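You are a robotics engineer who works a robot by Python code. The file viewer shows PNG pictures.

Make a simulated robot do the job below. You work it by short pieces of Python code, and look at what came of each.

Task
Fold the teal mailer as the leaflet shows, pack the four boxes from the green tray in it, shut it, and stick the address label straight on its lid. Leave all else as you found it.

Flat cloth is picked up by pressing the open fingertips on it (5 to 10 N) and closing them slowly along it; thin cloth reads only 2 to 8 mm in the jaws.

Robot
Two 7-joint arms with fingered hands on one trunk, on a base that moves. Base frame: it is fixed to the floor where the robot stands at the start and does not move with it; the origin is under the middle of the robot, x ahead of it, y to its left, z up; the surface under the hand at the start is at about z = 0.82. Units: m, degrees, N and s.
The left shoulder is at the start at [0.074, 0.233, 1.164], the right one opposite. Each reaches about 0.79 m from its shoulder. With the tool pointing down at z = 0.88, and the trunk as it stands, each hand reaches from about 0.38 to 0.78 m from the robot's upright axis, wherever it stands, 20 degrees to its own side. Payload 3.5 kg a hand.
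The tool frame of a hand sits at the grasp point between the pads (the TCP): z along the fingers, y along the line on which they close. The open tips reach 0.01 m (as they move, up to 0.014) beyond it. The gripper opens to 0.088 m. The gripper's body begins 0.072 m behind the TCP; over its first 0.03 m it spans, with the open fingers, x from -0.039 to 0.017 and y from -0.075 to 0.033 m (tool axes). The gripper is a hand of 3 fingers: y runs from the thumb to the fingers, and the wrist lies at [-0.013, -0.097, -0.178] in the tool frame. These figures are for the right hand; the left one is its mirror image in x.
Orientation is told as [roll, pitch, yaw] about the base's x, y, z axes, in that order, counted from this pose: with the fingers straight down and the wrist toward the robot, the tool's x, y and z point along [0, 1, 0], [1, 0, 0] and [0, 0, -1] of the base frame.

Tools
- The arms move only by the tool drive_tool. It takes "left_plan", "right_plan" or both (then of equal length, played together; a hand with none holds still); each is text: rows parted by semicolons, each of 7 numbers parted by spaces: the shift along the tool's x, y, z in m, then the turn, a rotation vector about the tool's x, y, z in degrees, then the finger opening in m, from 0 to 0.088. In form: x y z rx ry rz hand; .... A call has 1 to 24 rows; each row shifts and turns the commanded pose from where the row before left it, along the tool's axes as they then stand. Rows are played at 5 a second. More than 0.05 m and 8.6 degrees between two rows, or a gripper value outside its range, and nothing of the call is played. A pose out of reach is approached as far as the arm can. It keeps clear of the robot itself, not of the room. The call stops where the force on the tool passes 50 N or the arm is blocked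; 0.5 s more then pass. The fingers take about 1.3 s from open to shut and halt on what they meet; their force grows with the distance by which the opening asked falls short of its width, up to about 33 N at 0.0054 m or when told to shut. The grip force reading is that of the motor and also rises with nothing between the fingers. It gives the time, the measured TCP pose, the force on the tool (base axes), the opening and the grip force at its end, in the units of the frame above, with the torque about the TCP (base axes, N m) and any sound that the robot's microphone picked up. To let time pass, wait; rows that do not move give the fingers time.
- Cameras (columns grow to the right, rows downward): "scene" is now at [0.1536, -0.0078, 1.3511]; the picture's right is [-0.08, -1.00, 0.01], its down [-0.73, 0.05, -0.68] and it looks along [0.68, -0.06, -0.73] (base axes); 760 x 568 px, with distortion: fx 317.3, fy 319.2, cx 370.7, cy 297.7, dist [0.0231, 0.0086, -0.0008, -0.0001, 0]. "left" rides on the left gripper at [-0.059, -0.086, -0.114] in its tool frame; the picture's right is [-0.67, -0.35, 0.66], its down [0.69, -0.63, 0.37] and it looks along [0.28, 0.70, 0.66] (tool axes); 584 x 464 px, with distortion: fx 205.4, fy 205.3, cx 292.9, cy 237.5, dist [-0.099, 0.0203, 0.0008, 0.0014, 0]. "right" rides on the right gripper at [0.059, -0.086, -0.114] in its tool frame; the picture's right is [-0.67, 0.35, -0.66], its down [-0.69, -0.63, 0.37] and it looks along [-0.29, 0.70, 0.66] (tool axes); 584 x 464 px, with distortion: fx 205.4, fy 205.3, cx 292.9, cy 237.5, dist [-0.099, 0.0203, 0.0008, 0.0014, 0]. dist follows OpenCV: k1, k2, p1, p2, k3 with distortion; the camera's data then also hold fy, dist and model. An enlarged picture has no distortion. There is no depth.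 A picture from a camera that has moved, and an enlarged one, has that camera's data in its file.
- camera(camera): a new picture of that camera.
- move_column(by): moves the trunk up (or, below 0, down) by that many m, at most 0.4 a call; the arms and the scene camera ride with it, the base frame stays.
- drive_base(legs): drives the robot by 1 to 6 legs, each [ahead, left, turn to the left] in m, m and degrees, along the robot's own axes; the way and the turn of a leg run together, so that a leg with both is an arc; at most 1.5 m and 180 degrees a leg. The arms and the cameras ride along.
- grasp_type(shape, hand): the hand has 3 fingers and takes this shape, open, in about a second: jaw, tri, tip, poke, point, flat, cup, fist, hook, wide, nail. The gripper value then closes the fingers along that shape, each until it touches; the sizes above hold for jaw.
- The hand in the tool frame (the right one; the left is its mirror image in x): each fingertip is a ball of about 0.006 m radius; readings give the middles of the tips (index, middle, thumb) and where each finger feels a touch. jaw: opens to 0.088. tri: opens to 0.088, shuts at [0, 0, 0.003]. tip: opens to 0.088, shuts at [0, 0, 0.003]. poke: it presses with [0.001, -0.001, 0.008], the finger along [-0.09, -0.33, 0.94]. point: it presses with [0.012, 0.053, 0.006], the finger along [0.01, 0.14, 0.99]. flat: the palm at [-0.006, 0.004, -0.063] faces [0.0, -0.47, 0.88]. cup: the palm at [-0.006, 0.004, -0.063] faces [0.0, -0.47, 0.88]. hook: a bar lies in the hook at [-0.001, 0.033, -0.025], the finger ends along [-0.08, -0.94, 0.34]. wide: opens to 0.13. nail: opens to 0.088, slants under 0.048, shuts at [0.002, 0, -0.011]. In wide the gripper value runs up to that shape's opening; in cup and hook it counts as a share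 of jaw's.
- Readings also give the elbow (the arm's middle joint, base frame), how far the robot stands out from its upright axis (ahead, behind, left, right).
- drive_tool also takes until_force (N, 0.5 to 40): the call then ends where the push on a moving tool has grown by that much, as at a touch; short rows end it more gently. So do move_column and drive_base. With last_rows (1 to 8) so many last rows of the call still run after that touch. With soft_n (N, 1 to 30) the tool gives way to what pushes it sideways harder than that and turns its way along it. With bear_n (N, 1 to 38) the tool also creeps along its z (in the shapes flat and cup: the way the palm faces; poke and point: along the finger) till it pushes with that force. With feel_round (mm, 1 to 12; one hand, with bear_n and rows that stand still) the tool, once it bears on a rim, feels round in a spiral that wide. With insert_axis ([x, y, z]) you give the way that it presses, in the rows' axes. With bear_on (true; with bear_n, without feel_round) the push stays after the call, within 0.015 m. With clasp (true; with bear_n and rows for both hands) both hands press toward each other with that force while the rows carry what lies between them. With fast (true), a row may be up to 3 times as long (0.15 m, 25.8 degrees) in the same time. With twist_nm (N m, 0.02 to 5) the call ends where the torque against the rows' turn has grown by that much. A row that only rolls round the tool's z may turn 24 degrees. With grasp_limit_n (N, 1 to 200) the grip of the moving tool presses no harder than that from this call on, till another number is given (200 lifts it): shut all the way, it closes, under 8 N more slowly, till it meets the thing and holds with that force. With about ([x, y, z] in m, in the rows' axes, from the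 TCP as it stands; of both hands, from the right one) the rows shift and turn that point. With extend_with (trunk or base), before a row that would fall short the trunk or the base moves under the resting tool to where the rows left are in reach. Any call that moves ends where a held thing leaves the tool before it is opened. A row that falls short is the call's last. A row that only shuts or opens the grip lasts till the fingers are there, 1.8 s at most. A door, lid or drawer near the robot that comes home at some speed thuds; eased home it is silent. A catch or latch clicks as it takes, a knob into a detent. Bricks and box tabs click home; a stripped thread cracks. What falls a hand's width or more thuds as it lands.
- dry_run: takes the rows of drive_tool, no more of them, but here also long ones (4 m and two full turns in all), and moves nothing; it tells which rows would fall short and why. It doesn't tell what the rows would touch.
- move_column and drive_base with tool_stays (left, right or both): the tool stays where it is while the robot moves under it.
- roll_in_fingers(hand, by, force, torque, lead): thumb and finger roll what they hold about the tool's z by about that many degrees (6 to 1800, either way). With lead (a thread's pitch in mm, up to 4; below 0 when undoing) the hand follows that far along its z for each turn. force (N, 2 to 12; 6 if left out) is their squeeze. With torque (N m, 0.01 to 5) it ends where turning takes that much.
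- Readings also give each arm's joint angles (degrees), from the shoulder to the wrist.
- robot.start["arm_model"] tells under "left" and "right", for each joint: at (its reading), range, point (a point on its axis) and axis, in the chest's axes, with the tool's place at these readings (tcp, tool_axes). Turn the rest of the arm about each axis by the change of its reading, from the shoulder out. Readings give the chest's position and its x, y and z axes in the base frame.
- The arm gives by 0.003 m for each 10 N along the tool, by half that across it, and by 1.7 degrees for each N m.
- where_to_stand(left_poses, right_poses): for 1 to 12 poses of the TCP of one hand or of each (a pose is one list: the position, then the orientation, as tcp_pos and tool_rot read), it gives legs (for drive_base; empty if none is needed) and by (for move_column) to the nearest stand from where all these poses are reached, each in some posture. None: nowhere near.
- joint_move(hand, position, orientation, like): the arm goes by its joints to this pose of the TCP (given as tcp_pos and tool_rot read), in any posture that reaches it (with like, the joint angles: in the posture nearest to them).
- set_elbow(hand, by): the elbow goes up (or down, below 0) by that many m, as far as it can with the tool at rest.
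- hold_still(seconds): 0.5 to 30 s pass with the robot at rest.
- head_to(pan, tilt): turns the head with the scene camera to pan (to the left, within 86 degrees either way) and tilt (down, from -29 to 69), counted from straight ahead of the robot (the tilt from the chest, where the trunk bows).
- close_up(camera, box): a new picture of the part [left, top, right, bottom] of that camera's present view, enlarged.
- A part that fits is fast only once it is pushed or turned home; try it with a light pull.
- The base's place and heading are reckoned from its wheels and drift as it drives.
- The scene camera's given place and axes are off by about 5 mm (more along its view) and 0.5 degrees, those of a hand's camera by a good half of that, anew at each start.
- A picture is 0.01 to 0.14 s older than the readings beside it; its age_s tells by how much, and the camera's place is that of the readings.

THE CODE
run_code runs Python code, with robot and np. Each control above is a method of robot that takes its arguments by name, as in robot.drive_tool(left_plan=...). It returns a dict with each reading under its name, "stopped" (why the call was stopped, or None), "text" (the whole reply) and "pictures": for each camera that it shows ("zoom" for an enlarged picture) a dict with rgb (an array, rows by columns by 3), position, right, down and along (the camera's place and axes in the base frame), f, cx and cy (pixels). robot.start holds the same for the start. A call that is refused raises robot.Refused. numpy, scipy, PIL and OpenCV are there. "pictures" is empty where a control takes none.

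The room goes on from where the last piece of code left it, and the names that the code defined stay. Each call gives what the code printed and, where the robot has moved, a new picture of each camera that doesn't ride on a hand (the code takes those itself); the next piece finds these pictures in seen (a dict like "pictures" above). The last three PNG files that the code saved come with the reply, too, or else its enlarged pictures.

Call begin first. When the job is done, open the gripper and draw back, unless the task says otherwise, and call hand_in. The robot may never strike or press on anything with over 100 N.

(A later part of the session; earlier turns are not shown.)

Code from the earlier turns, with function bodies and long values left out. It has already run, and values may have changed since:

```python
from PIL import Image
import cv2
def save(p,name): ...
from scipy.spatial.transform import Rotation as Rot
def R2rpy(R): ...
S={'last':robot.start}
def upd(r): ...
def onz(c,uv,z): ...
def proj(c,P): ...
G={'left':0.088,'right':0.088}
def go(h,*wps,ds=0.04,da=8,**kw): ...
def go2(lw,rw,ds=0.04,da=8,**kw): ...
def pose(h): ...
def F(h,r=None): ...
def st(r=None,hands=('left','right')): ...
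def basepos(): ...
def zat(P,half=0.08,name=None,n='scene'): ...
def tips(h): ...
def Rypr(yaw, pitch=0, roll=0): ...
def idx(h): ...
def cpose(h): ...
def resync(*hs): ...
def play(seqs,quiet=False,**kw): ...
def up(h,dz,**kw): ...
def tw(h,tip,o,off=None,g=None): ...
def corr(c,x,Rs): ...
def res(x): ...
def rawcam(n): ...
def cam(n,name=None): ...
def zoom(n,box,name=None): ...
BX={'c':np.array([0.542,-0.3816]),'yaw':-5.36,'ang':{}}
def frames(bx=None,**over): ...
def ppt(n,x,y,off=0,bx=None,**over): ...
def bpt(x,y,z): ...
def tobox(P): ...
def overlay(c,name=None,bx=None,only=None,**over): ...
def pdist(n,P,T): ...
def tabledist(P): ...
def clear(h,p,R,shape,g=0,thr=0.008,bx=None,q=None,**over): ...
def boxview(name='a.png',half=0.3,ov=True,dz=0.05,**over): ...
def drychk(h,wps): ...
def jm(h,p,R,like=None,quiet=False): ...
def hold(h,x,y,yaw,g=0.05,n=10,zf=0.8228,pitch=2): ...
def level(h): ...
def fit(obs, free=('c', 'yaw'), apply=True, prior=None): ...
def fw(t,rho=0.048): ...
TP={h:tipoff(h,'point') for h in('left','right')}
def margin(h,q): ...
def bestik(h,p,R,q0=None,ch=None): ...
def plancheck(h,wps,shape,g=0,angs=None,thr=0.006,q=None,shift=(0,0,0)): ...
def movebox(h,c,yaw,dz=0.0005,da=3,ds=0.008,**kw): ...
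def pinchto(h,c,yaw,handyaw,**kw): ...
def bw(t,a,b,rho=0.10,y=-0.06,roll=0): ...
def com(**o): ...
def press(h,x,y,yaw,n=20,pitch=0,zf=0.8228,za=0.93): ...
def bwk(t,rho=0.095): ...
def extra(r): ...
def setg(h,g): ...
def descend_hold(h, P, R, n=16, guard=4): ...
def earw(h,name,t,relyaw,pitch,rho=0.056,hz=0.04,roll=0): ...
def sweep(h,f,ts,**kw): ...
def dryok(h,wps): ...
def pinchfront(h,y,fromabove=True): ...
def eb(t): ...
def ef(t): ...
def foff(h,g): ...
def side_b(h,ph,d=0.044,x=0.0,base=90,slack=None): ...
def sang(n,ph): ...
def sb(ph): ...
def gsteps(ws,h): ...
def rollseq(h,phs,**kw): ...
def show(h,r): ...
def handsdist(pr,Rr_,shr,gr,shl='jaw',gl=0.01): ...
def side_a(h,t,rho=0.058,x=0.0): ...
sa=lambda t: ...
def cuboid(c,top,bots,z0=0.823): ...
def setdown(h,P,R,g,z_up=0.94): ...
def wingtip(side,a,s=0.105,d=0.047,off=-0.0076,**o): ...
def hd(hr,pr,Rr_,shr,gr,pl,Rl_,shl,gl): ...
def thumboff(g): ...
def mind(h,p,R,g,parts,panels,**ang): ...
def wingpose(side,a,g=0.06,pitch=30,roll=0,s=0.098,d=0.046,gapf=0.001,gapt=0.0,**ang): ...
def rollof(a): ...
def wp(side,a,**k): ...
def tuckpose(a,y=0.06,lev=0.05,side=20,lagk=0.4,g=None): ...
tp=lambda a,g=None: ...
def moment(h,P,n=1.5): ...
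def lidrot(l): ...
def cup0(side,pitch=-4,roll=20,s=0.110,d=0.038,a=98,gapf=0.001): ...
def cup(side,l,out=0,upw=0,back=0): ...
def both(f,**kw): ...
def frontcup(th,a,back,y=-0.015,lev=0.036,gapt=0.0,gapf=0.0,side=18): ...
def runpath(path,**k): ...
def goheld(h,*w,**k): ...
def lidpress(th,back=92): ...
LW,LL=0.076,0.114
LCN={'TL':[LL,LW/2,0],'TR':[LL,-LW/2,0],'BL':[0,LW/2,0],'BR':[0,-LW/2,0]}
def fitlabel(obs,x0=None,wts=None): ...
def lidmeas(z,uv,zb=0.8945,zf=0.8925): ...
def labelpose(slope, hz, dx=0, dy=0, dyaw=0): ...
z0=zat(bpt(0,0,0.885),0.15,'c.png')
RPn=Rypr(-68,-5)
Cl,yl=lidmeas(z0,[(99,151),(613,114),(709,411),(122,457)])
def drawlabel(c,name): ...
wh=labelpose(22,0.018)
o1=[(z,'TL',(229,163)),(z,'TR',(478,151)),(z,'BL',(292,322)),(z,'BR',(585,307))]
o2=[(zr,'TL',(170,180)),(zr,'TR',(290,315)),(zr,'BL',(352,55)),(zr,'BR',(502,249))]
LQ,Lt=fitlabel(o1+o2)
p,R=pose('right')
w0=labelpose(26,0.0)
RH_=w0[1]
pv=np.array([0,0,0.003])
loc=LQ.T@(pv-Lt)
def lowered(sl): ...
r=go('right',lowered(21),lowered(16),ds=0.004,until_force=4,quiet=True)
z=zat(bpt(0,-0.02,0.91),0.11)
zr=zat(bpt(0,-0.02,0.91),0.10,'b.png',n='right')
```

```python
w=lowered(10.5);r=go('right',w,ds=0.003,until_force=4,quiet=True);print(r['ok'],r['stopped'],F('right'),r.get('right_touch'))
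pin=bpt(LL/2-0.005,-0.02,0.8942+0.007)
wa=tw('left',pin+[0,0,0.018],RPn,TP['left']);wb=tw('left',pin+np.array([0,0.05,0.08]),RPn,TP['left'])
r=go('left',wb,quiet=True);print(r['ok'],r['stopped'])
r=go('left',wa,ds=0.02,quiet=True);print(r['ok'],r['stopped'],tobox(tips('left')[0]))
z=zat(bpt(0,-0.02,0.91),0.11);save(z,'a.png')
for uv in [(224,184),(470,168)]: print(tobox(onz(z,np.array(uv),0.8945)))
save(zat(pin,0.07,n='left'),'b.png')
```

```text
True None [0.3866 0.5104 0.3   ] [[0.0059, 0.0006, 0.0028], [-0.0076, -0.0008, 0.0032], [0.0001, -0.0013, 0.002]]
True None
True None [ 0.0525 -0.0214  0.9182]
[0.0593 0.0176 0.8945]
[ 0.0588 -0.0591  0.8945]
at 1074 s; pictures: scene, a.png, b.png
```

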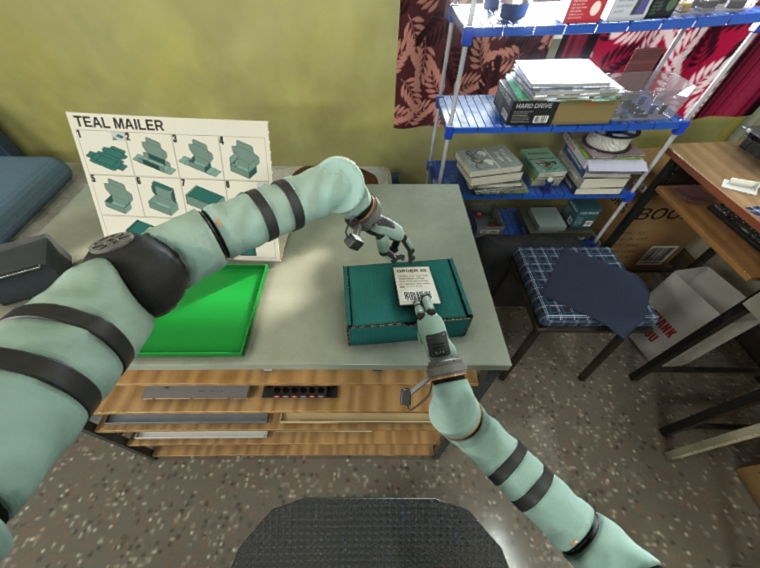

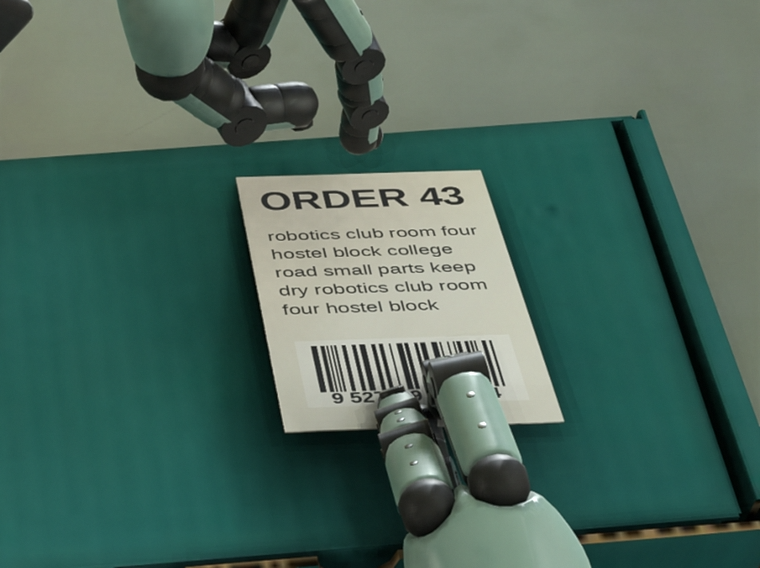

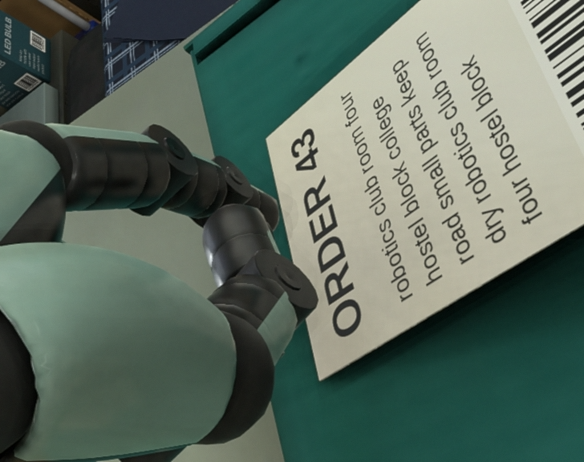

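```python
def labelcorners(z):
    im=z['rgb'].astype(float);m=((im[...,0]>120)&(im[...,0]>im[...,2])&(im[...,0]>im[...,1]*0.97)).astype(np.uint8)
    return m
def labstate(z,uv):
    global LQ,Lt
    LQ,Lt=fitlabel([(z,k,u) for k,u in zip(['TL','TR','BL','BR'],uv)])
    P=[tobox(onz(z,np.array(u,float),0.8947)) for u in uv[:2]]
    p,R=pose('right');N=[tobox(p+R@(Lt+LQ@np.array(LCN[k]))) for k in ['BL','BR']];Fa=[tobox(p+R@(Lt+LQ@np.array(LCN[k]))) for k in ['TL','TR']]
    d=(Fa[0]+Fa[1]-N[0]-N[1])
    print('far on lid',P,'edge yaw',round(np.degrees(np.arctan2(P[0][1]-P[1][1],P[0][0]-P[1][0]))-90,2),'fit far',Fa,'near',N,'axis yaw',round(np.degrees(np.arctan2(d[1],d[0])),2))
labstate(z,[(236,177),(482,170),(284,432),(564,421)])
p,R=cpose('right')
r=go('right',(p+[-0.001,0,0],Rot.from_euler('z',2.2,degrees=True).as_matrix()@R),da=1,quiet=True);print(r['ok'],r['stopped'])
z=zat(bpt(0,-0.02,0.91),0.11);save(z,'a.png')
```

```text
offs mm [ 2.8 -0.9  1.9] rot deg [12.  -6.9 -1.8] res [ 0.1  0.1 -0.1 -0.1 -0.  -0.1  0.1  0.1]
far on lid [array([0.0617, 0.0135, 0.8947]), array([ 0.0574, -0.0626,  0.8947])] edge yaw -3.27 fit far [array([0.0581, 0.0142, 0.8984]), array([ 0.0554, -0.0618,  0.897 ])] near [array([-0.0543,  0.0177,  0.9171]), array([-0.057 , -0.0582,  0.9156])] axis yaw -1.82
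True None
at 1076 s; pictures: scene, a.png
```

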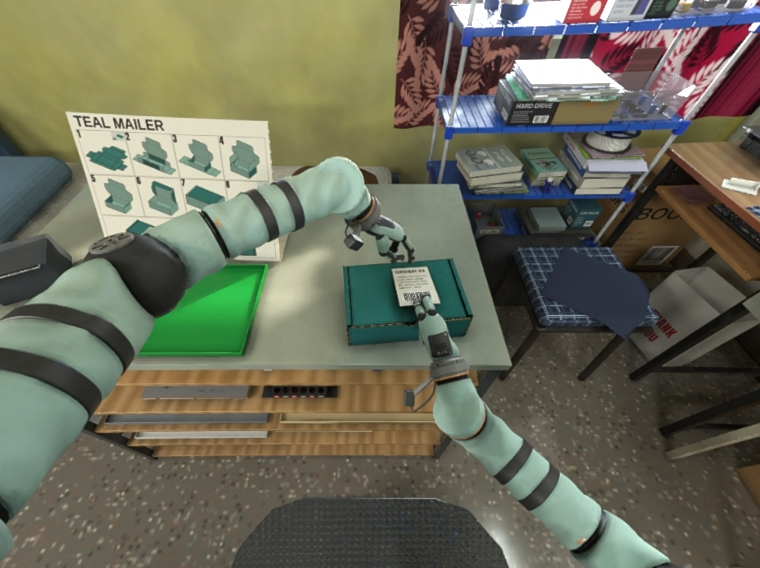

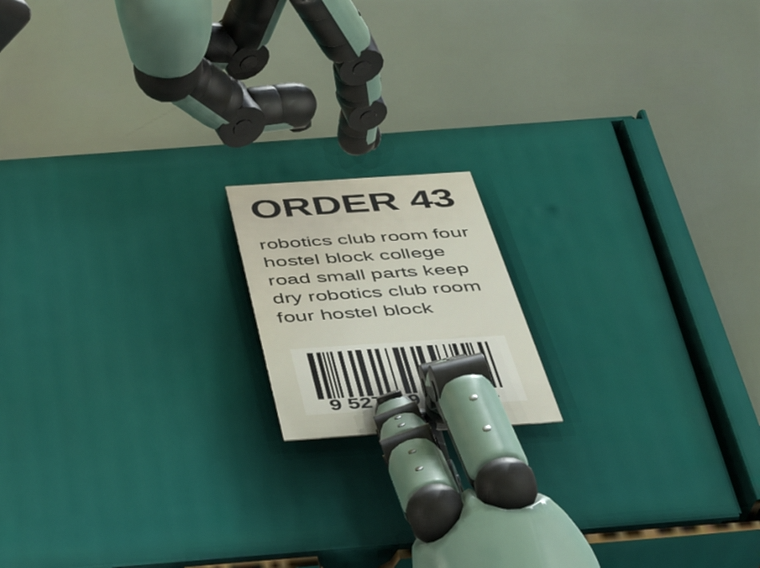

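```python
labstate(z,[(226,186),(470,171),(283,440),(563,421)])
wp_=tw('left',bpt(0.0515,-0.02,0.896),RPn,TP['left'])
r=go('left',tw('left',bpt(0.0515,-0.02,0.905),RPn,TP['left']),ds=0.006,quiet=True)
r=go('left',wp_,ds=0.0012,until_force=2.0,quiet=True);print(r['stopped'],tobox(tips('left')[0]),r.get('left_touch'),extra(r))
r=upd(robot.hold_still(seconds=0.6));print(r['left_mean force'],r['right_mean force'],extra(r))
z=zat(bpt(0,-0.02,0.91),0.11);save(z,'a.png')
save(zat(pin,0.07,n='left'),'b.png')
```

```text
offs mm [ 2.5 -1.5  1.8] rot deg [11.4 -6.6 -2.4] res [-0.1  0.   0.1  0.   0.1 -0.  -0.1 -0. ]
far on lid [array([0.0583, 0.0169, 0.8947]), array([ 0.0574, -0.059 ,  0.8947])] edge yaw -0.7 fit far [array([0.0563, 0.0174, 0.8968]), array([ 0.0559, -0.0586,  0.8962])] near [array([-0.0561,  0.0179,  0.9158]), array([-0.0565, -0.0581,  0.9153])] axis yaw -0.24
['left_touch: [[-0.0128, 0.0543, 0.0053], -, -]', 'right_touch: [[0.0045, 0.0011, 0.0017], [-0.008, -0.0009, 0.0032], [0.0, -0.0011, 0.0014]]', "stopped in row 6 (left hand): the force on the tool changed by as much as was asked; the commanded pose now lies on the row's line, as far along as the tool got"]
stopped in row 6 (left hand): the force on the tool changed by as much as was asked; the commanded pose now lies on the row's line, as far along as the tool got [ 0.0509 -0.0202  0.9009] [[-0.0128, 0.0543, 0.0053], None, None] ['left_touch: [[-0.0128, 0.0543, 0.0053], -, -]', 'right_touch: [[0.0045, 0.0011, 0.0017], [-0.008, -0.0009, 0.0032], [0.0, -0.0011, 0.0014]]', "stopped in row 6 (left hand): the force on the tool changed by as much as was asked; the commanded pose now lies on the row's line, as far along as the tool got"]
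[0.03, 0.23, 1.36] [-0.23, 0.04, 0.29] ['left_mean force: [0.03, 0.23, 1.36]', 'left_touch: [[-0.0121, 0.0532, 0.0053], -, -]', 'right_mean force: [-0.23, 0.04, 0.29]', 'right_touch: [[0.005, 0.0005, 0.0029], [-0.0074, -0.0004, 0.0032], [0.0001, -0.0011, 0.0008]]']
at 1080 s; pictures: scene, a.png, b.png
```

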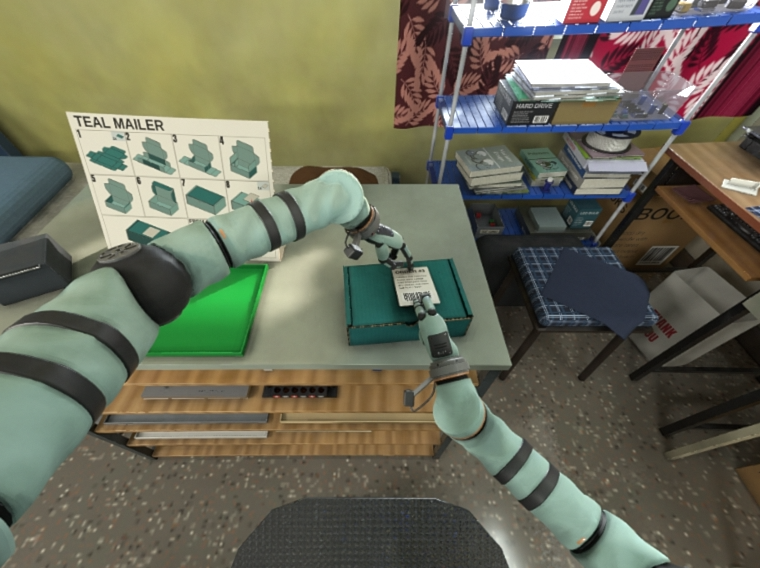

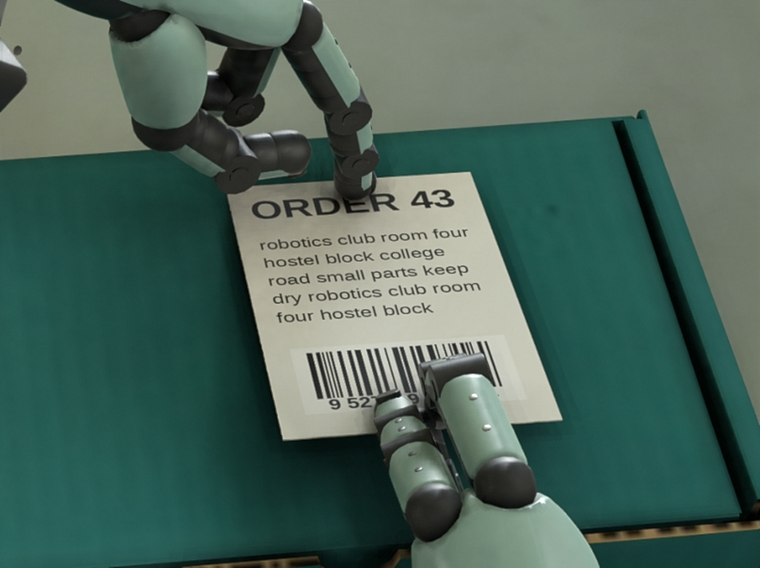

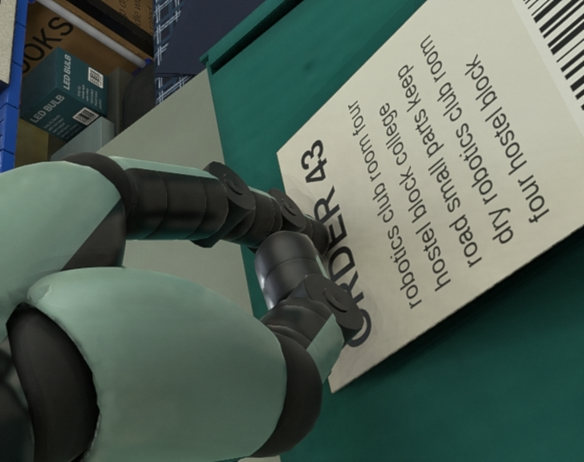

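```python
r=go('left',(None,None,None,3),bear_n=2,bear_on=True,quiet=True);print(r['stopped'],extra(r))
p,R=cpose('right');fw=frames()['floor'][0][:,0]
r=go('right',(p+[0,0,0.002],R,0.008,1),(None,None,None,2),quiet=True);print(r['stopped'],extra(r),tobox(tips('right')))
z=zat(bpt(0,-0.02,0.91),0.11);save(z,'a.png')
resync('right')
r=go('right',(p+[0,0,0.002]-fw*0.022,R),ds=0.002,quiet=True);print(r['stopped'],extra(r),tobox(tips('right')))
z=zat(bpt(0,-0.02,0.91),0.11);save(z,'b.png')
```

```text
None ['left_mean force: [0.19, 0.17, 1.55]', 'left_still pressing with: 2', 'left_touch: [[-0.0144, 0.0565, 0.0048], -, -]', 'right_mean force: [0.11, -0.04, 0.12]', 'right_touch: [[0.0049, 0.0015, 0.0028], [-0.007, -0.0019, 0.0029], [-0.0004, -0.0014, 0.0008]]']
None ['left_mean force: [-0.59, -0.32, 2.41]', 'left_still pressing with: 2', 'left_touch: [[-0.0136, 0.0565, 0.0037], -, -]', 'right_mean force: [0.09, 0.45, -0.26]'] [[-0.047  -0.0156  0.9164]
 [-0.0461 -0.0277  0.923 ]
 [-0.0536 -0.0211  0.9054]]
None ['left_still pressing with: 2', 'left_touch: [[-0.0115, 0.0548, 0.005], -, -]'] [[-0.0704 -0.012   0.9227]
 [-0.0701 -0.025   0.9258]
 [-0.0767 -0.0205  0.9051]]
at 1085 s; pictures: scene, a.png, b.png
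```

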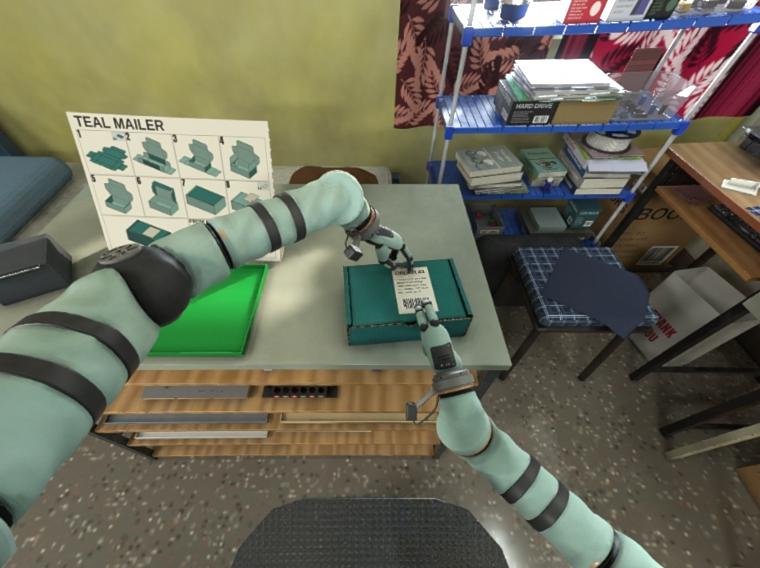

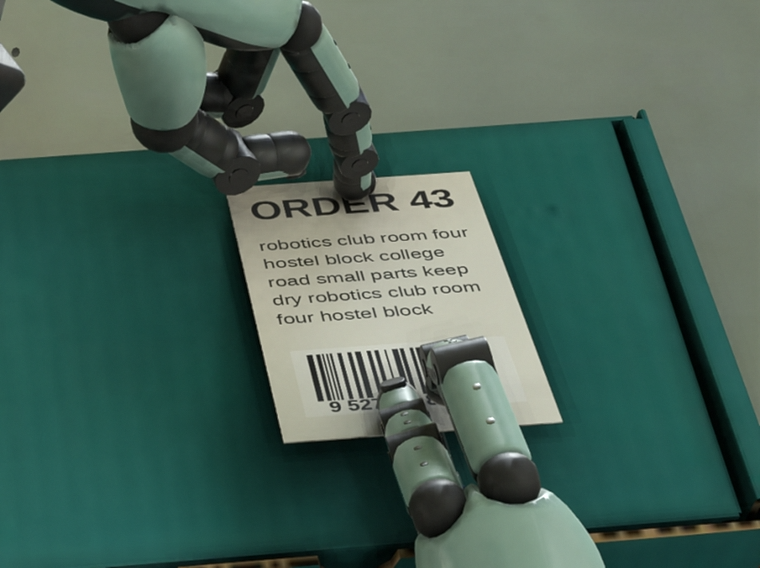

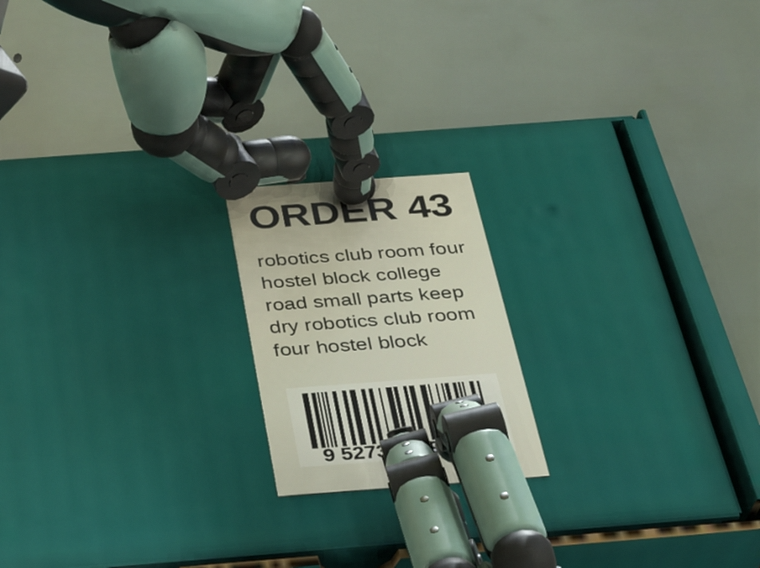

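```python
p,R=cpose('right')
r=go('right',(p-fw*0.02+[0,0,0.03],R),(np.array([0.38,-0.60,1.02]),Rypr(25,40),0.05),quiet=True);print(r['ok'],r['stopped'])
r=go('left',(None,None,None,8),bear_n=9,quiet=True);print(r['stopped'],extra(r),tobox(tips('left')[0]))
def pressat(x,y,n=9,rows=7):
    resync('left');t=tips('left')[0]
    if t[2]<0.91: r=go('left',tw('left',np.r_[t[:2],0.915],RPn,TP['left']),ds=0.008,quiet=True)
    r=go('left',tw('left',bpt(x,y,0.915),RPn,TP['left']),tw('left',bpt(x,y,0.905),RPn,TP['left']),ds=0.02,quiet=True);assert r['ok']
    r=go('left',tw('left',bpt(x,y,0.892),RPn,TP['left']),ds=0.002,until_force=2.0,quiet=False if False else True)
    t0=tobox(tips('left')[0])
    r=go('left',(None,None,None,rows),bear_n=n,quiet=True);print((x,y),t0,tobox(tips('left')[0]),r['left_mean force'],[e for e in extra(r) if 'heard' in e],r['stopped'])
pressat(0.0,-0.02)
z=zat(bpt(0,-0.02,0.90),0.14);save(z,'a.png')
```

```text
True None
None ['left_mean force: [0.12, 1.96, 7.47]', 'left_touch: [[-0.01, 0.0578, 0.0041], -, -]', 'right_mean force: [-0.12, -0.06, 0.05]'] [ 0.0505 -0.0218  0.8975]
["stopped in row 5 (left hand): the force on the tool changed by as much as was asked; the commanded pose now lies on the row's line, as far along as the tool got"]
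(0.0, -0.02) [-0.0021 -0.0213  0.8972] [-0.0035 -0.0193  0.8977] [0.14, 2.26, 7.62] [] None
at 1094 s; pictures: scene, a.png
```

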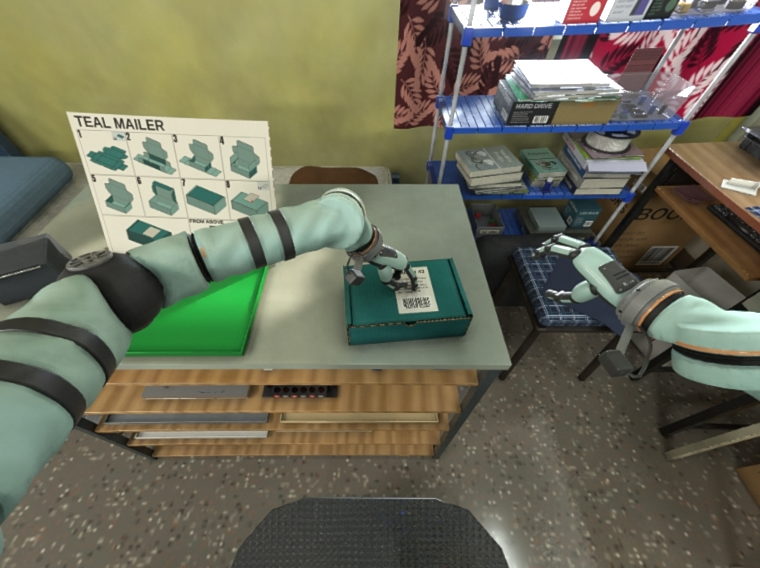

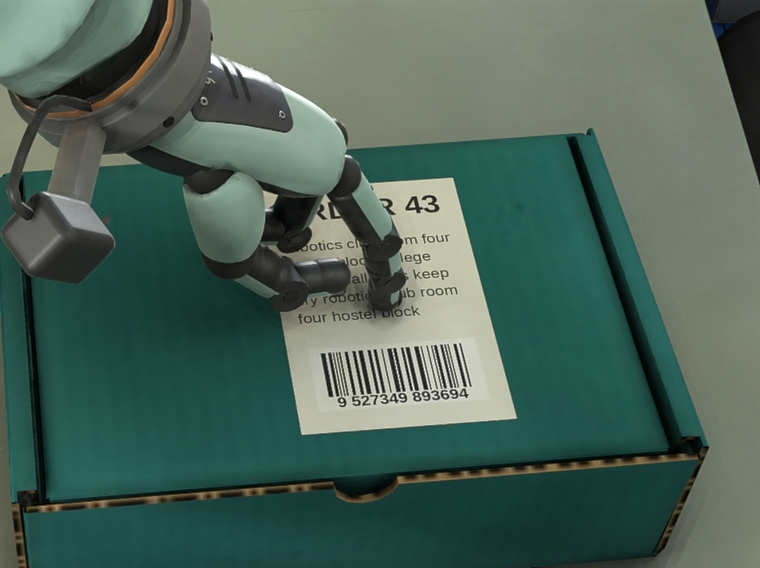

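```python
for x,y in [(0.045,0.008),(0.045,-0.048),(0.0,-0.048),(0.0,0.008),(-0.046,0.008),(-0.046,-0.02),(-0.046,-0.048),(0.0,-0.02)]:
    pressat(x,y,n=10,rows=6)
resync('left');t=tips('left')[0]
r=go('left',tw('left',np.r_[t[:2],0.93],RPn,TP['left']),ds=0.008,quiet=True)
r=go('left',(bpt(-0.03,0.22,0.97),Rypr(-45,20)),quiet=True);print(r['ok'])
z=zat(bpt(0,0,0.885),0.15,'a.png')
zat(bpt(0,-0.02,0.89),0.11,'b.png',n='left')
```

```text
['left_touch: [[-0.0112, 0.0524, 0.0056], -, -]', "stopped in row 3 (left hand): the force on the tool changed by as much as was asked; the commanded pose now lies on the row's line, as far along as the tool got"]
(0.045, 0.008) [0.0424 0.0073 0.8985] [0.0441 0.0076 0.8976] [0.13, 1.72, 7.7] [] None
['left_touch: [[-0.0111, 0.0538, 0.0048], -, -]', "stopped in row 3 (left hand): the force on the tool changed by as much as was asked; the commanded pose now lies on the row's line, as far along as the tool got"]
(0.045, -0.048) [ 0.0428 -0.0479  0.8968] [ 0.0431 -0.0493  0.8961] [-0.31, 2.5, 8.49] [] None
["stopped in row 4 (left hand): the force on the tool changed by as much as was asked; the commanded pose now lies on the row's line, as far along as the tool got"]
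(0.0, -0.048) [-0.002  -0.0482  0.897 ] [-0.0027 -0.048   0.8958] [0.05, 2.16, 7.78] [] None
['left_touch: [[-0.0117, 0.0541, 0.0053], -, -]', "stopped in row 5 (left hand): the force on the tool changed by as much as was asked; the commanded pose now lies on the row's line, as far along as the tool got"]
(0.0, 0.008) [-0.0015  0.0077  0.896 ] [-0.0004  0.0081  0.8959] [-0.24, 2.48, 7.8] [] None
["stopped in row 5 (left hand): the force on the tool changed by as much as was asked; the commanded pose now lies on the row's line, as far along as the tool got"]
(-0.046, 0.008) [-0.047   0.0082  0.8964] [-0.0457  0.0075  0.8951] [0.0, 2.71, 8.05] [] None
['left_touch: [[-0.0117, 0.0525, 0.005], -, -]', "stopped in row 5 (left hand): the force on the tool changed by as much as was asked; the commanded pose now lies on the row's line, as far along as the tool got"]
(-0.046, -0.02) [-0.0481 -0.0189  0.8951] [-0.0491 -0.0195  0.8959] [-0.21, 2.39, 8.5] [] None
['left_touch: [[-0.0111, 0.0538, 0.0055], -, -]', "stopped in row 5 (left hand): the force on the tool changed by as much as was asked; the commanded pose now lies on the row's line, as far along as the tool got"]
(-0.046, -0.048) [-0.049  -0.0486  0.8965] [-0.0474 -0.0496  0.8938] [-0.13, 1.97, 7.79] [] None
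['left_touch: [[-0.0109, 0.0527, 0.0043], -, -]', "stopped in row 4 (left hand): the force on the tool changed by as much as was asked; the commanded pose now lies on the row's line, as far along as the tool got"]
(0.0, -0.02) [-0.0017 -0.019   0.8956] [-0.0003 -0.0212  0.8975] [-0.23, 1.77, 7.29] [] None
True
at 1138 s; pictures: scene, a.png, b.png
```

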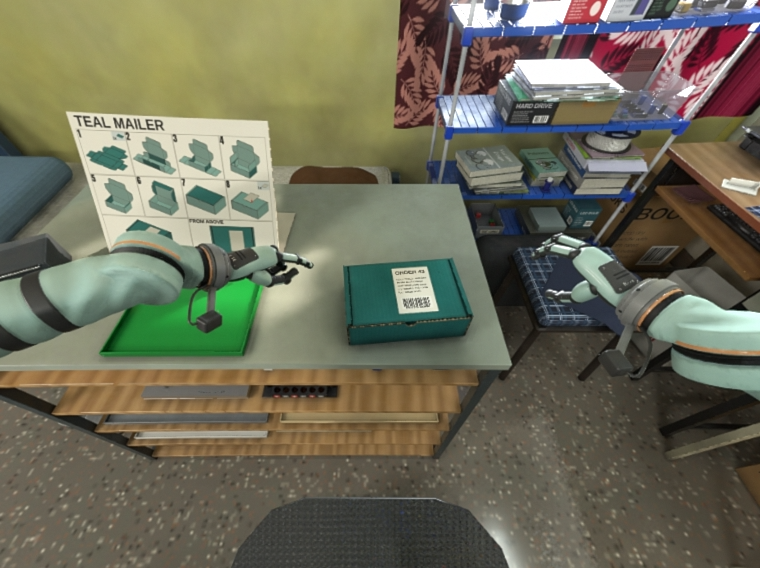

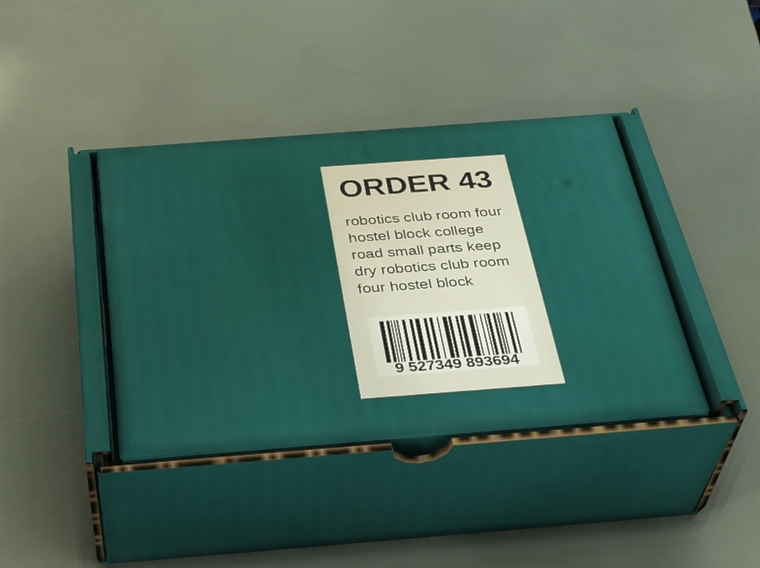

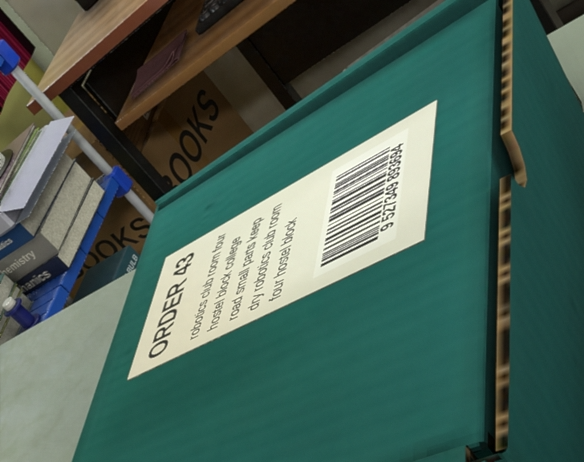

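```python
def quad(z):
    im=z['rgb'].astype(float);m=((im[...,0]>120)&(im[...,0]>im[...,1]*0.98)&(im[...,2]>90)).astype(np.uint8)
    m=cv2.morphologyEx(m,cv2.MORPH_CLOSE,np.ones((3,3),np.uint8))
    cs,_=cv2.findContours(m,cv2.RETR_EXTERNAL,cv2.CHAIN_APPROX_NONE);c0=proj(z,bpt(0,-0.02,0.893))[0]
    c=[c for c in cs if cv2.pointPolygonTest(cv2.convexHull(c),tuple(map(float,c0)),False)>0];c=max(c,key=cv2.contourArea)[:,0,:].astype(float)
    s,d=c.sum(1),c[:,0]-c[:,1]
    return [c[s.argmin()],c[d.argmax()],c[s.argmax()],c[d.argmin()]]
def labreport(z):
    q=quad(z);P=[onz(z,u,zz) for u,zz in zip(q,[0.8938,0.8938,0.8905,0.8905])]
    an=lambda d:np.degrees(np.arctan2(d[1],d[0]))
    print(np.array(q).tolist(),'centre',tobox(np.mean(P,0)),'yaws',np.round([an(P[0]-P[1])-90,an(P[3]-P[2])-90,an(P[0]-P[3]),an(P[1]-P[2])],2))
lidmeas(z,[(97,151),(613,114),(710,416),(121,460)],0.8942,0.890);labreport(z)
r=go('left',tw('left',bpt(-0.035,0.03,0.95),RPn,TP['left']),quiet=True)
pressat(-0.04,-0.02,n=3,rows=5)
p,R=cpose('left');lf=frames()['floor'][0][:,1]
r=go('left',(p+lf*0.006,R,None,6),(None,None,None,2),bear_n=3,quiet=True);print(r['stopped'],extra(r),F('left'),tobox(tips('left')[0]))
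resync('left');t=tips('left')[0]
r=go('left',tw('left',np.r_[t[:2],0.93],RPn,TP['left']),ds=0.008,quiet=True)
r=go('left',(bpt(-0.03,0.22,0.97),Rypr(-45,20)),quiet=True);print(r['ok'])
z2=zat(bpt(0,0,0.885),0.15,'a.png');labreport(z2)
```

```text
yaws [6.45 5.94 6.64 5.94] len [0.2167, 0.2148, 0.1504, 0.1524]
[[321.0, 168.0], [503.0, 156.0], [562.0, 382.0], [362.0, 397.0]] centre [ 0.0007 -0.0206  0.8921] yaws [5.92 6.05 6.34 6.  ]
['left_touch: [[-0.0114, 0.0538, 0.0052], -, -]', "stopped in row 7 (left hand): the force on the tool changed by as much as was asked; the commanded pose now lies on the row's line, as far along as the tool got"]
(-0.04, -0.02) [-0.043  -0.019   0.8957] [-0.0427 -0.0185  0.8955] [0.05, 0.35, 2.29] [] None
None ['left_mean force: [-0.44, -1.96, 3.56]', 'left_touch: [[-0.0099, 0.0569, 0.0036], -, -]', 'right_mean force: [-0.22, 0.12, 0.11]'] [-0.5279 -1.9903  3.8   ] [-0.044  -0.013   0.8946]
True
[[323.0, 167.0], [504.0, 157.0], [563.0, 381.0], [362.0, 397.0]] centre [ 0.0008 -0.021   0.8921] yaws [5.09 6.37 5.89 6.08]
at 1148 s; pictures: scene, a.png
```

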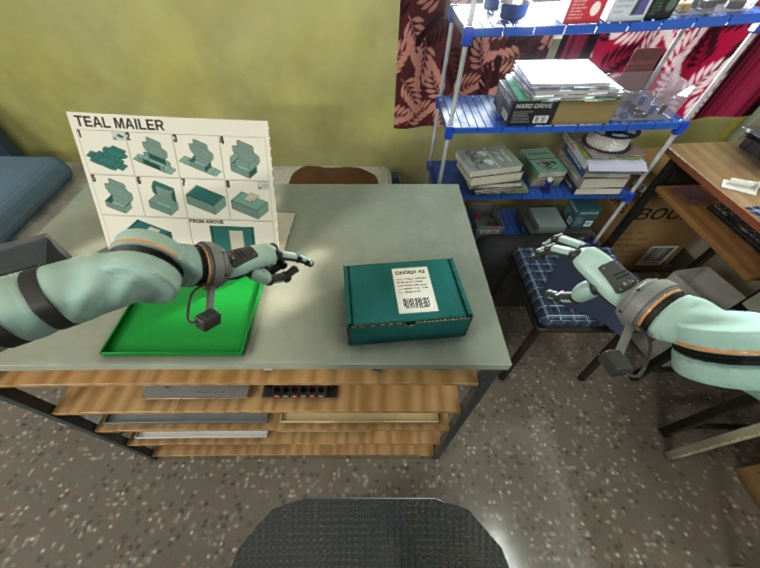

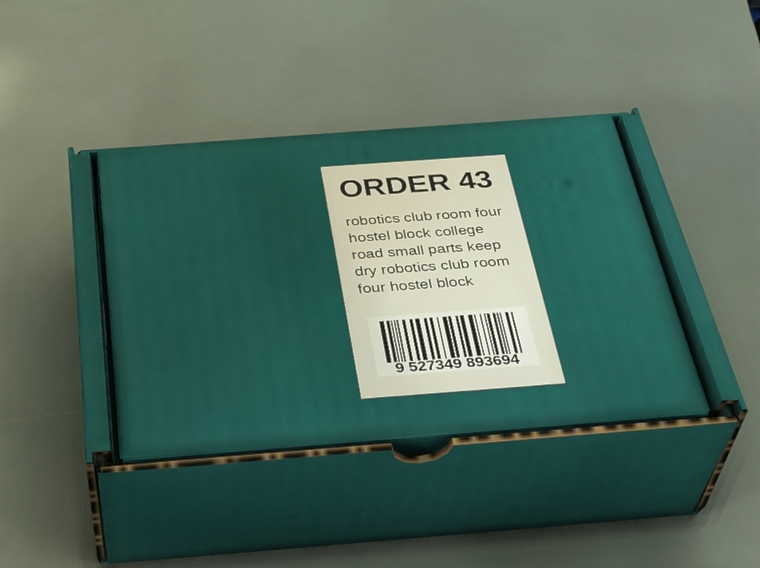

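```python
r=upd(robot.grasp_type(shape='point',hand='right'));G['right']=0.088;resync('right');TP['right']=idx('right')
Rr=Rypr(60,-5);tR=bpt(0.0,-0.115,0.9005)
w1=tw('right',tR+[0,0,0.025],Rr,TP['right']);w2=tw('right',tR-[0,0,0.006],Rr,TP['right'])
plancheck('right',[w1,w2],'point',0,q=S['last']['right_joint angles'],thr=0.008)
wl_=tw('left',bpt(0,-0.05,0.897),RPn,TP['left']);print(hd('',w2[0],w2[1],'point',0,wl_[0],wl_[1],'point',0))
r=go('right',tw('right',tR+[0,-0.03,0.07],Rr,TP['right']),w1,quiet=True);assert r['ok'];print(tobox(tips('right')[0]))
r=go('right',w2,ds=0.005,until_force=3,quiet=True);print(tobox(tips('right')[0]))
r=go('right',(None,None,None,5),bear_n=12,bear_on=True,quiet=True);print(tobox(tips('right')[0]),extra(r))
r=go('left',tw('left',bpt(0.03,0.04,0.95),RPn,TP['left']),quiet=True)
pressat(0.049,0.010,n=6,rows=4)
z=zat(bpt(0,0,0.885),0.15,'a.png')
```

```text
0 e0.000 [86, 70, -93, 92, 126, -45, -20] elb [ 0.2  -0.79  1.22] []
1 e0.000 [83, 68, -94, 90, 124, -42, -22] elb [ 0.2  -0.78  1.2 ] ['index-lid -1', 'index-outR -3', 'index-spR -7', 'index-inR -4', 'index-wingR -1']
(np.float64(0.049), 'index', 'index')
[-0.0039 -0.1187  0.9242]
['right_touch: [[0.0123, 0.0512, 0.0061], -, -]', "stopped in row 7 (right hand): the force on the tool changed by as much as was asked; the commanded pose now lies on the row's line, as far along as the tool got"]
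[-0.0037 -0.1154  0.9009]
[ 0.0009 -0.1097  0.8946] ['left_mean force: [0.16, -0.03, 0.13]', 'right_mean force: [-0.87, 0.28, 5.89]', 'right_still pressing with: 12', 'right_touch: [[0.0093, 0.0591, 0.0024], -, -]']
['left_touch: [[-0.0102, 0.0551, 0.0044], -, -]', 'right_still pressing with: 12', 'right_touch: [[0.0095, 0.0563, 0.0044], -, -]', "stopped in row 5 (left hand): the force on the tool changed by as much as was asked; the commanded pose now lies on the row's line, as far along as the tool got"]
(0.049, 0.01) [0.0458 0.0095 0.8981] [0.0465 0.0087 0.8979] [0.02, 0.51, 3.92] [] None
at 1162 s; pictures: scene, a.png
```

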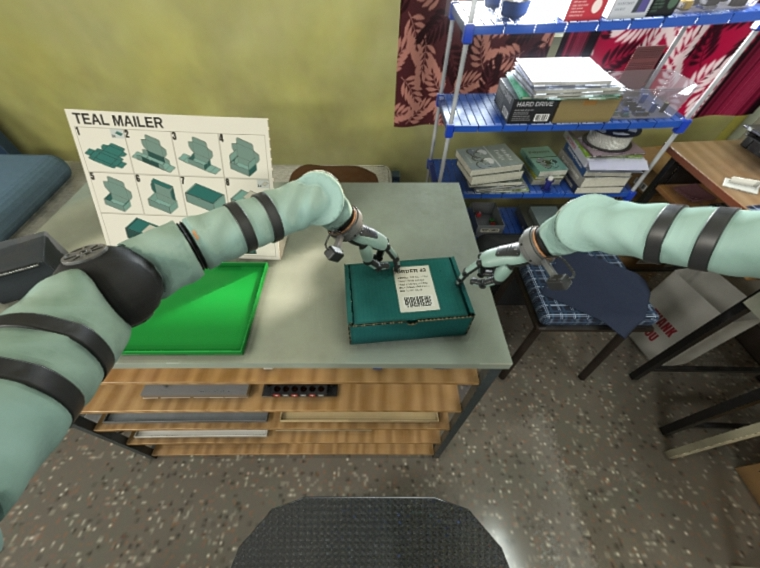

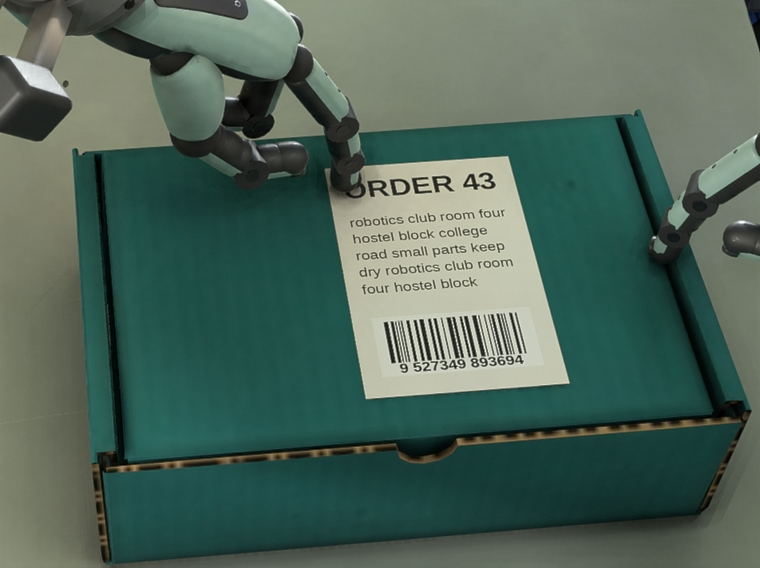

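```python
resync('right');t=tips('right')[0]
r=go('right',tw('right',np.r_[t[:2],0.915],Rr,TP['right']),ds=0.006,quiet=True)
r=go('right',tw('right',bpt(0.01,-0.094,0.915),Rr,TP['right']),tw('right',bpt(0.01,-0.094,0.905),Rr,TP['right']),quiet=True)
r=go('right',tw('right',bpt(0.01,-0.094,0.892),Rr,TP['right']),ds=0.002,until_force=2.5,quiet=True)
r=go('right',(None,None,None,5),bear_n=10,bear_on=True,quiet=True);print(tobox(tips('right')[0]),r['right_mean force'])
z=zat(bpt(0,0,0.885),0.15,'b.png')
resync('left');p0,R=cpose('left');t0=tobox(tips('left')[0]);print(t0,F('left'))
def at(x,y): return (p0+fw*(x-t0[0])+lf*(y-t0[1]),R)
fw=frames()['floor'][0][:,0]
r=go('left',at(-0.048,0.009),at(-0.048,-0.011),at(0.048,-0.011),ds=0.012,bear_n=6,quiet=True);print(r['stopped'],F('left'),tobox(tips('left')[0]),tobox(tips('right')[0]))
z=zat(bpt(0,0,0.885),0.15,'a.png')
```

```text
['left_touch: [[-0.0089, 0.0543, 0.0053], -, -]', 'right_touch: [[0.0113, 0.0526, 0.0048], -, -]', "stopped in row 3 (right hand): the force on the tool changed by as much as was asked; the commanded pose now lies on the row's line, as far along as the tool got"]
[ 0.0082 -0.0966  0.8964] [-1.89, -2.15, 8.58]
[0.0455 0.0086 0.8977] [-0.9496  1.307   2.3   ]
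None [-3.4888 -1.2954  7.4   ] [ 0.0474 -0.0146  0.8979] [ 0.0074 -0.0959  0.8968]
at 1172 s; pictures: scene, b.png, a.png
```

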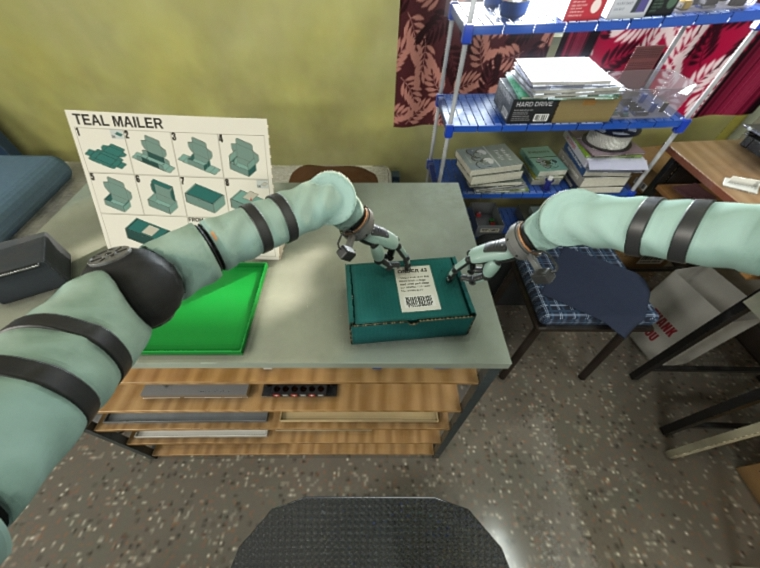

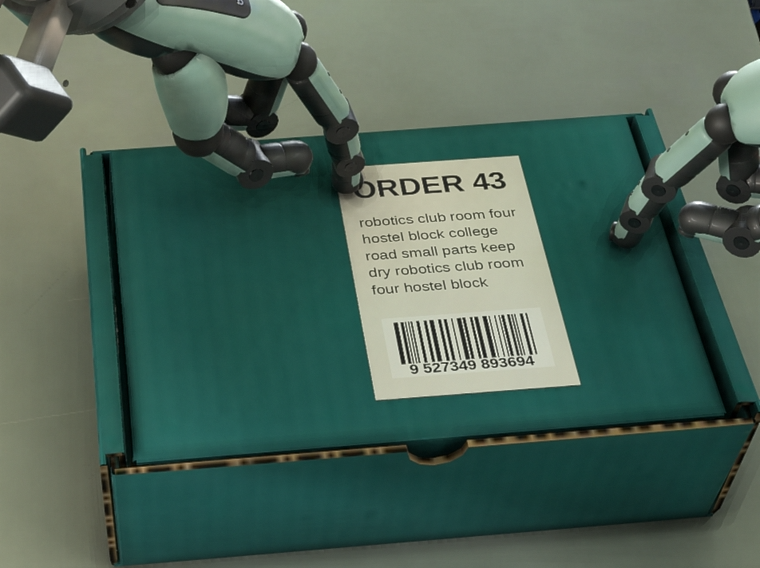

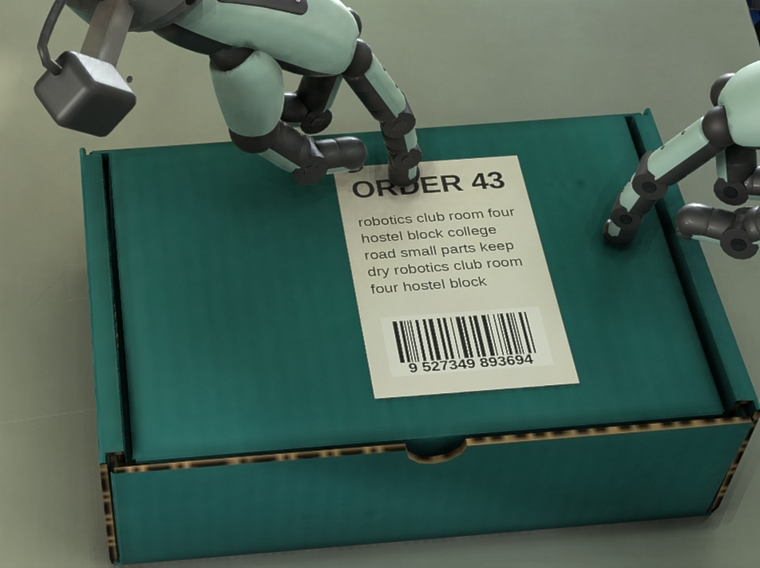

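```python
resync('left');p0,R=cpose('left');t0=tobox(tips('left')[0])
r=go('left',at(0.047,-0.034),at(-0.048,-0.034),at(-0.048,-0.053),at(0.047,-0.053),ds=0.012,bear_n=6,quiet=True);print(r['stopped'],F('left'),tobox(tips('left')[0]),tobox(tips('right')[0]))
resync('left');t=tips('left')[0]
r=go('left',tw('left',np.r_[t[:2],0.94],RPn,TP['left']),ds=0.008,quiet=True)
resync('right');t=tips('right')[0]
r=go('right',tw('right',np.r_[t[:2],0.94],Rr,TP['right']),ds=0.008,quiet=True)
r=go2([(bpt(-0.03,0.22,0.97),Rypr(-45,20))],[(bpt(-0.03,-0.23,0.97),Rypr(55,20))],quiet=True);print(r['ok'])
for h in ['left','right']:
    r=upd(robot.grasp_type(shape='jaw',hand=h));G[h]=0.088;resync(h)
r=upd(robot.hold_still(seconds=15));print(extra(r))
z=zat(bpt(0,-0.005,0.885),0.16,'a.png');labreport(z)
zat(bpt(-0.03,0.06,0.885),0.11,'b.png',n='left')
zat(bpt(-0.03,-0.06,0.885),0.11,'c.png',n='right')
```

```text
None [-3.0263 -1.9004  6.1   ] [ 0.0481 -0.0535  0.898 ] [ 0.0085 -0.0957  0.8952]
True
['left_mean force: [-0.05, 0.02, -0.01]', 'right_mean force: [0.04, 0.04, 0.01]']
[[327.0, 176.0], [497.0, 165.0], [554.0, 376.0], [366.0, 390.0]] centre [ 0.0003 -0.0259  0.8921] yaws [5.84 6.03 6.17 6.07]
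at 1199 s; pictures: scene, a.png, b.png, c.png
```

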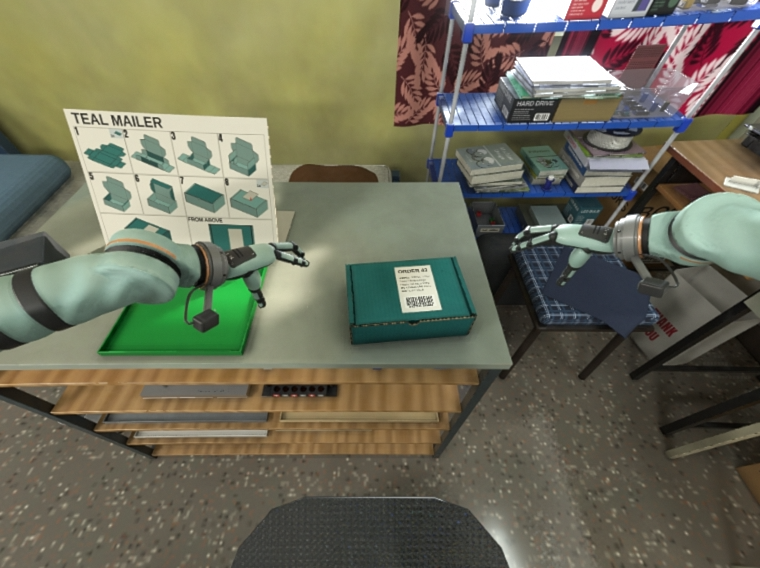

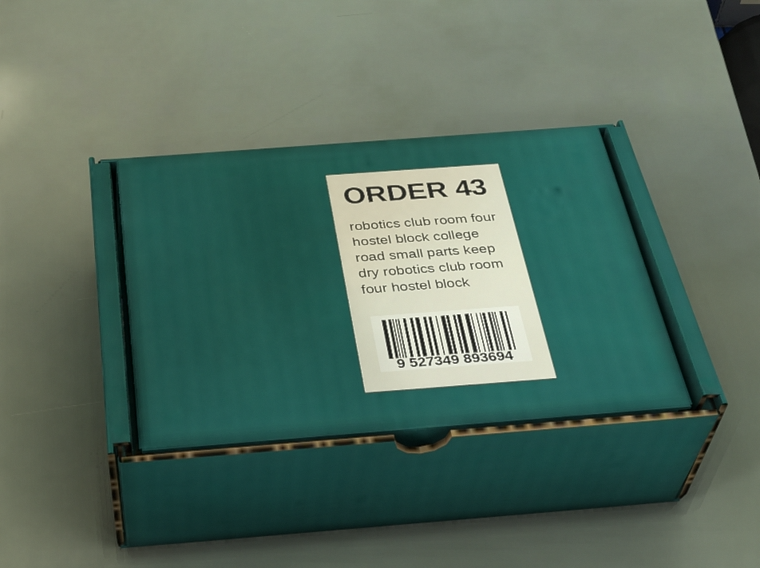

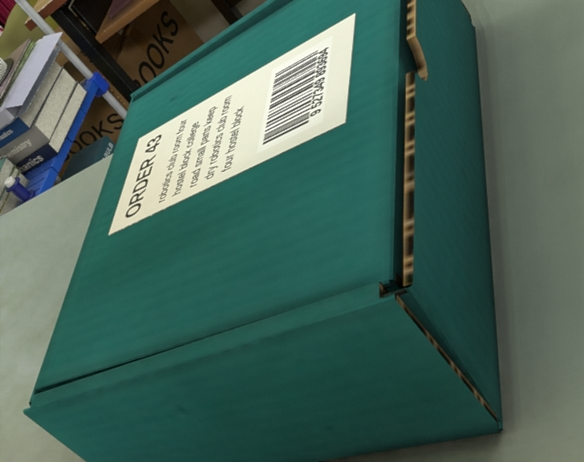

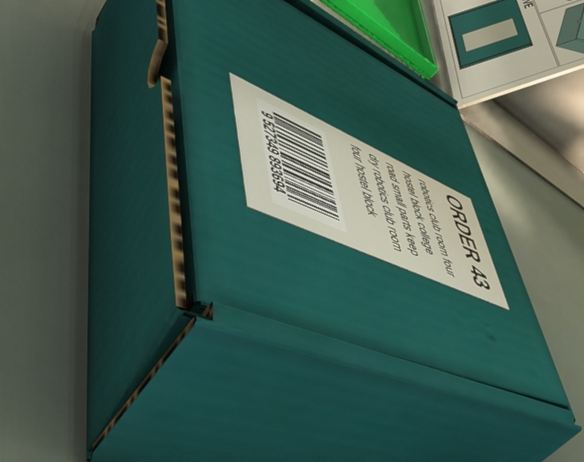

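```python
r=go2([(np.array([0.38,-0.08,1.10]),Rypr(-40,15))],[(np.array([0.38,-0.66,1.10]),Rypr(45,15))],quiet=True);print(r['ok'])
r=upd(robot.drive_base(legs=[[-0.18,0,0]]));resync('left');resync('right');print(r['stopped'],basepos())
r=upd(robot.head_to(pan=15,tilt=38))
r=upd(robot.hold_still(seconds=5))
st();print([l for l in r['text'].split('\n') if 'stops' in l])
zat(bpt(0,-0.005,0.885),0.17,'a.png')
```

```text
True
None (array([-0.2602, -0.3407,  0.    ]), 0.6999999999999993)
left p [ 0.2027 -0.0829  1.0979] rot [  0.  -14.8 -40. ] F [-0.   0.4  0. ] gap 0.0832 gf 0.1 q [56, 97, -40, 122, 112, -45, 15]
right p [ 0.2019 -0.661   1.1   ] rot [ -0.2 -15.2  45. ] F [-0.7 -0.3 -0.2] gap 0.0829 gf 0.1 q [66, 109, -59, 115, 145, -41, -26]
['stops so far: 1, the hardest at 55 N']
at 1209 s; pictures: scene, a.png
```

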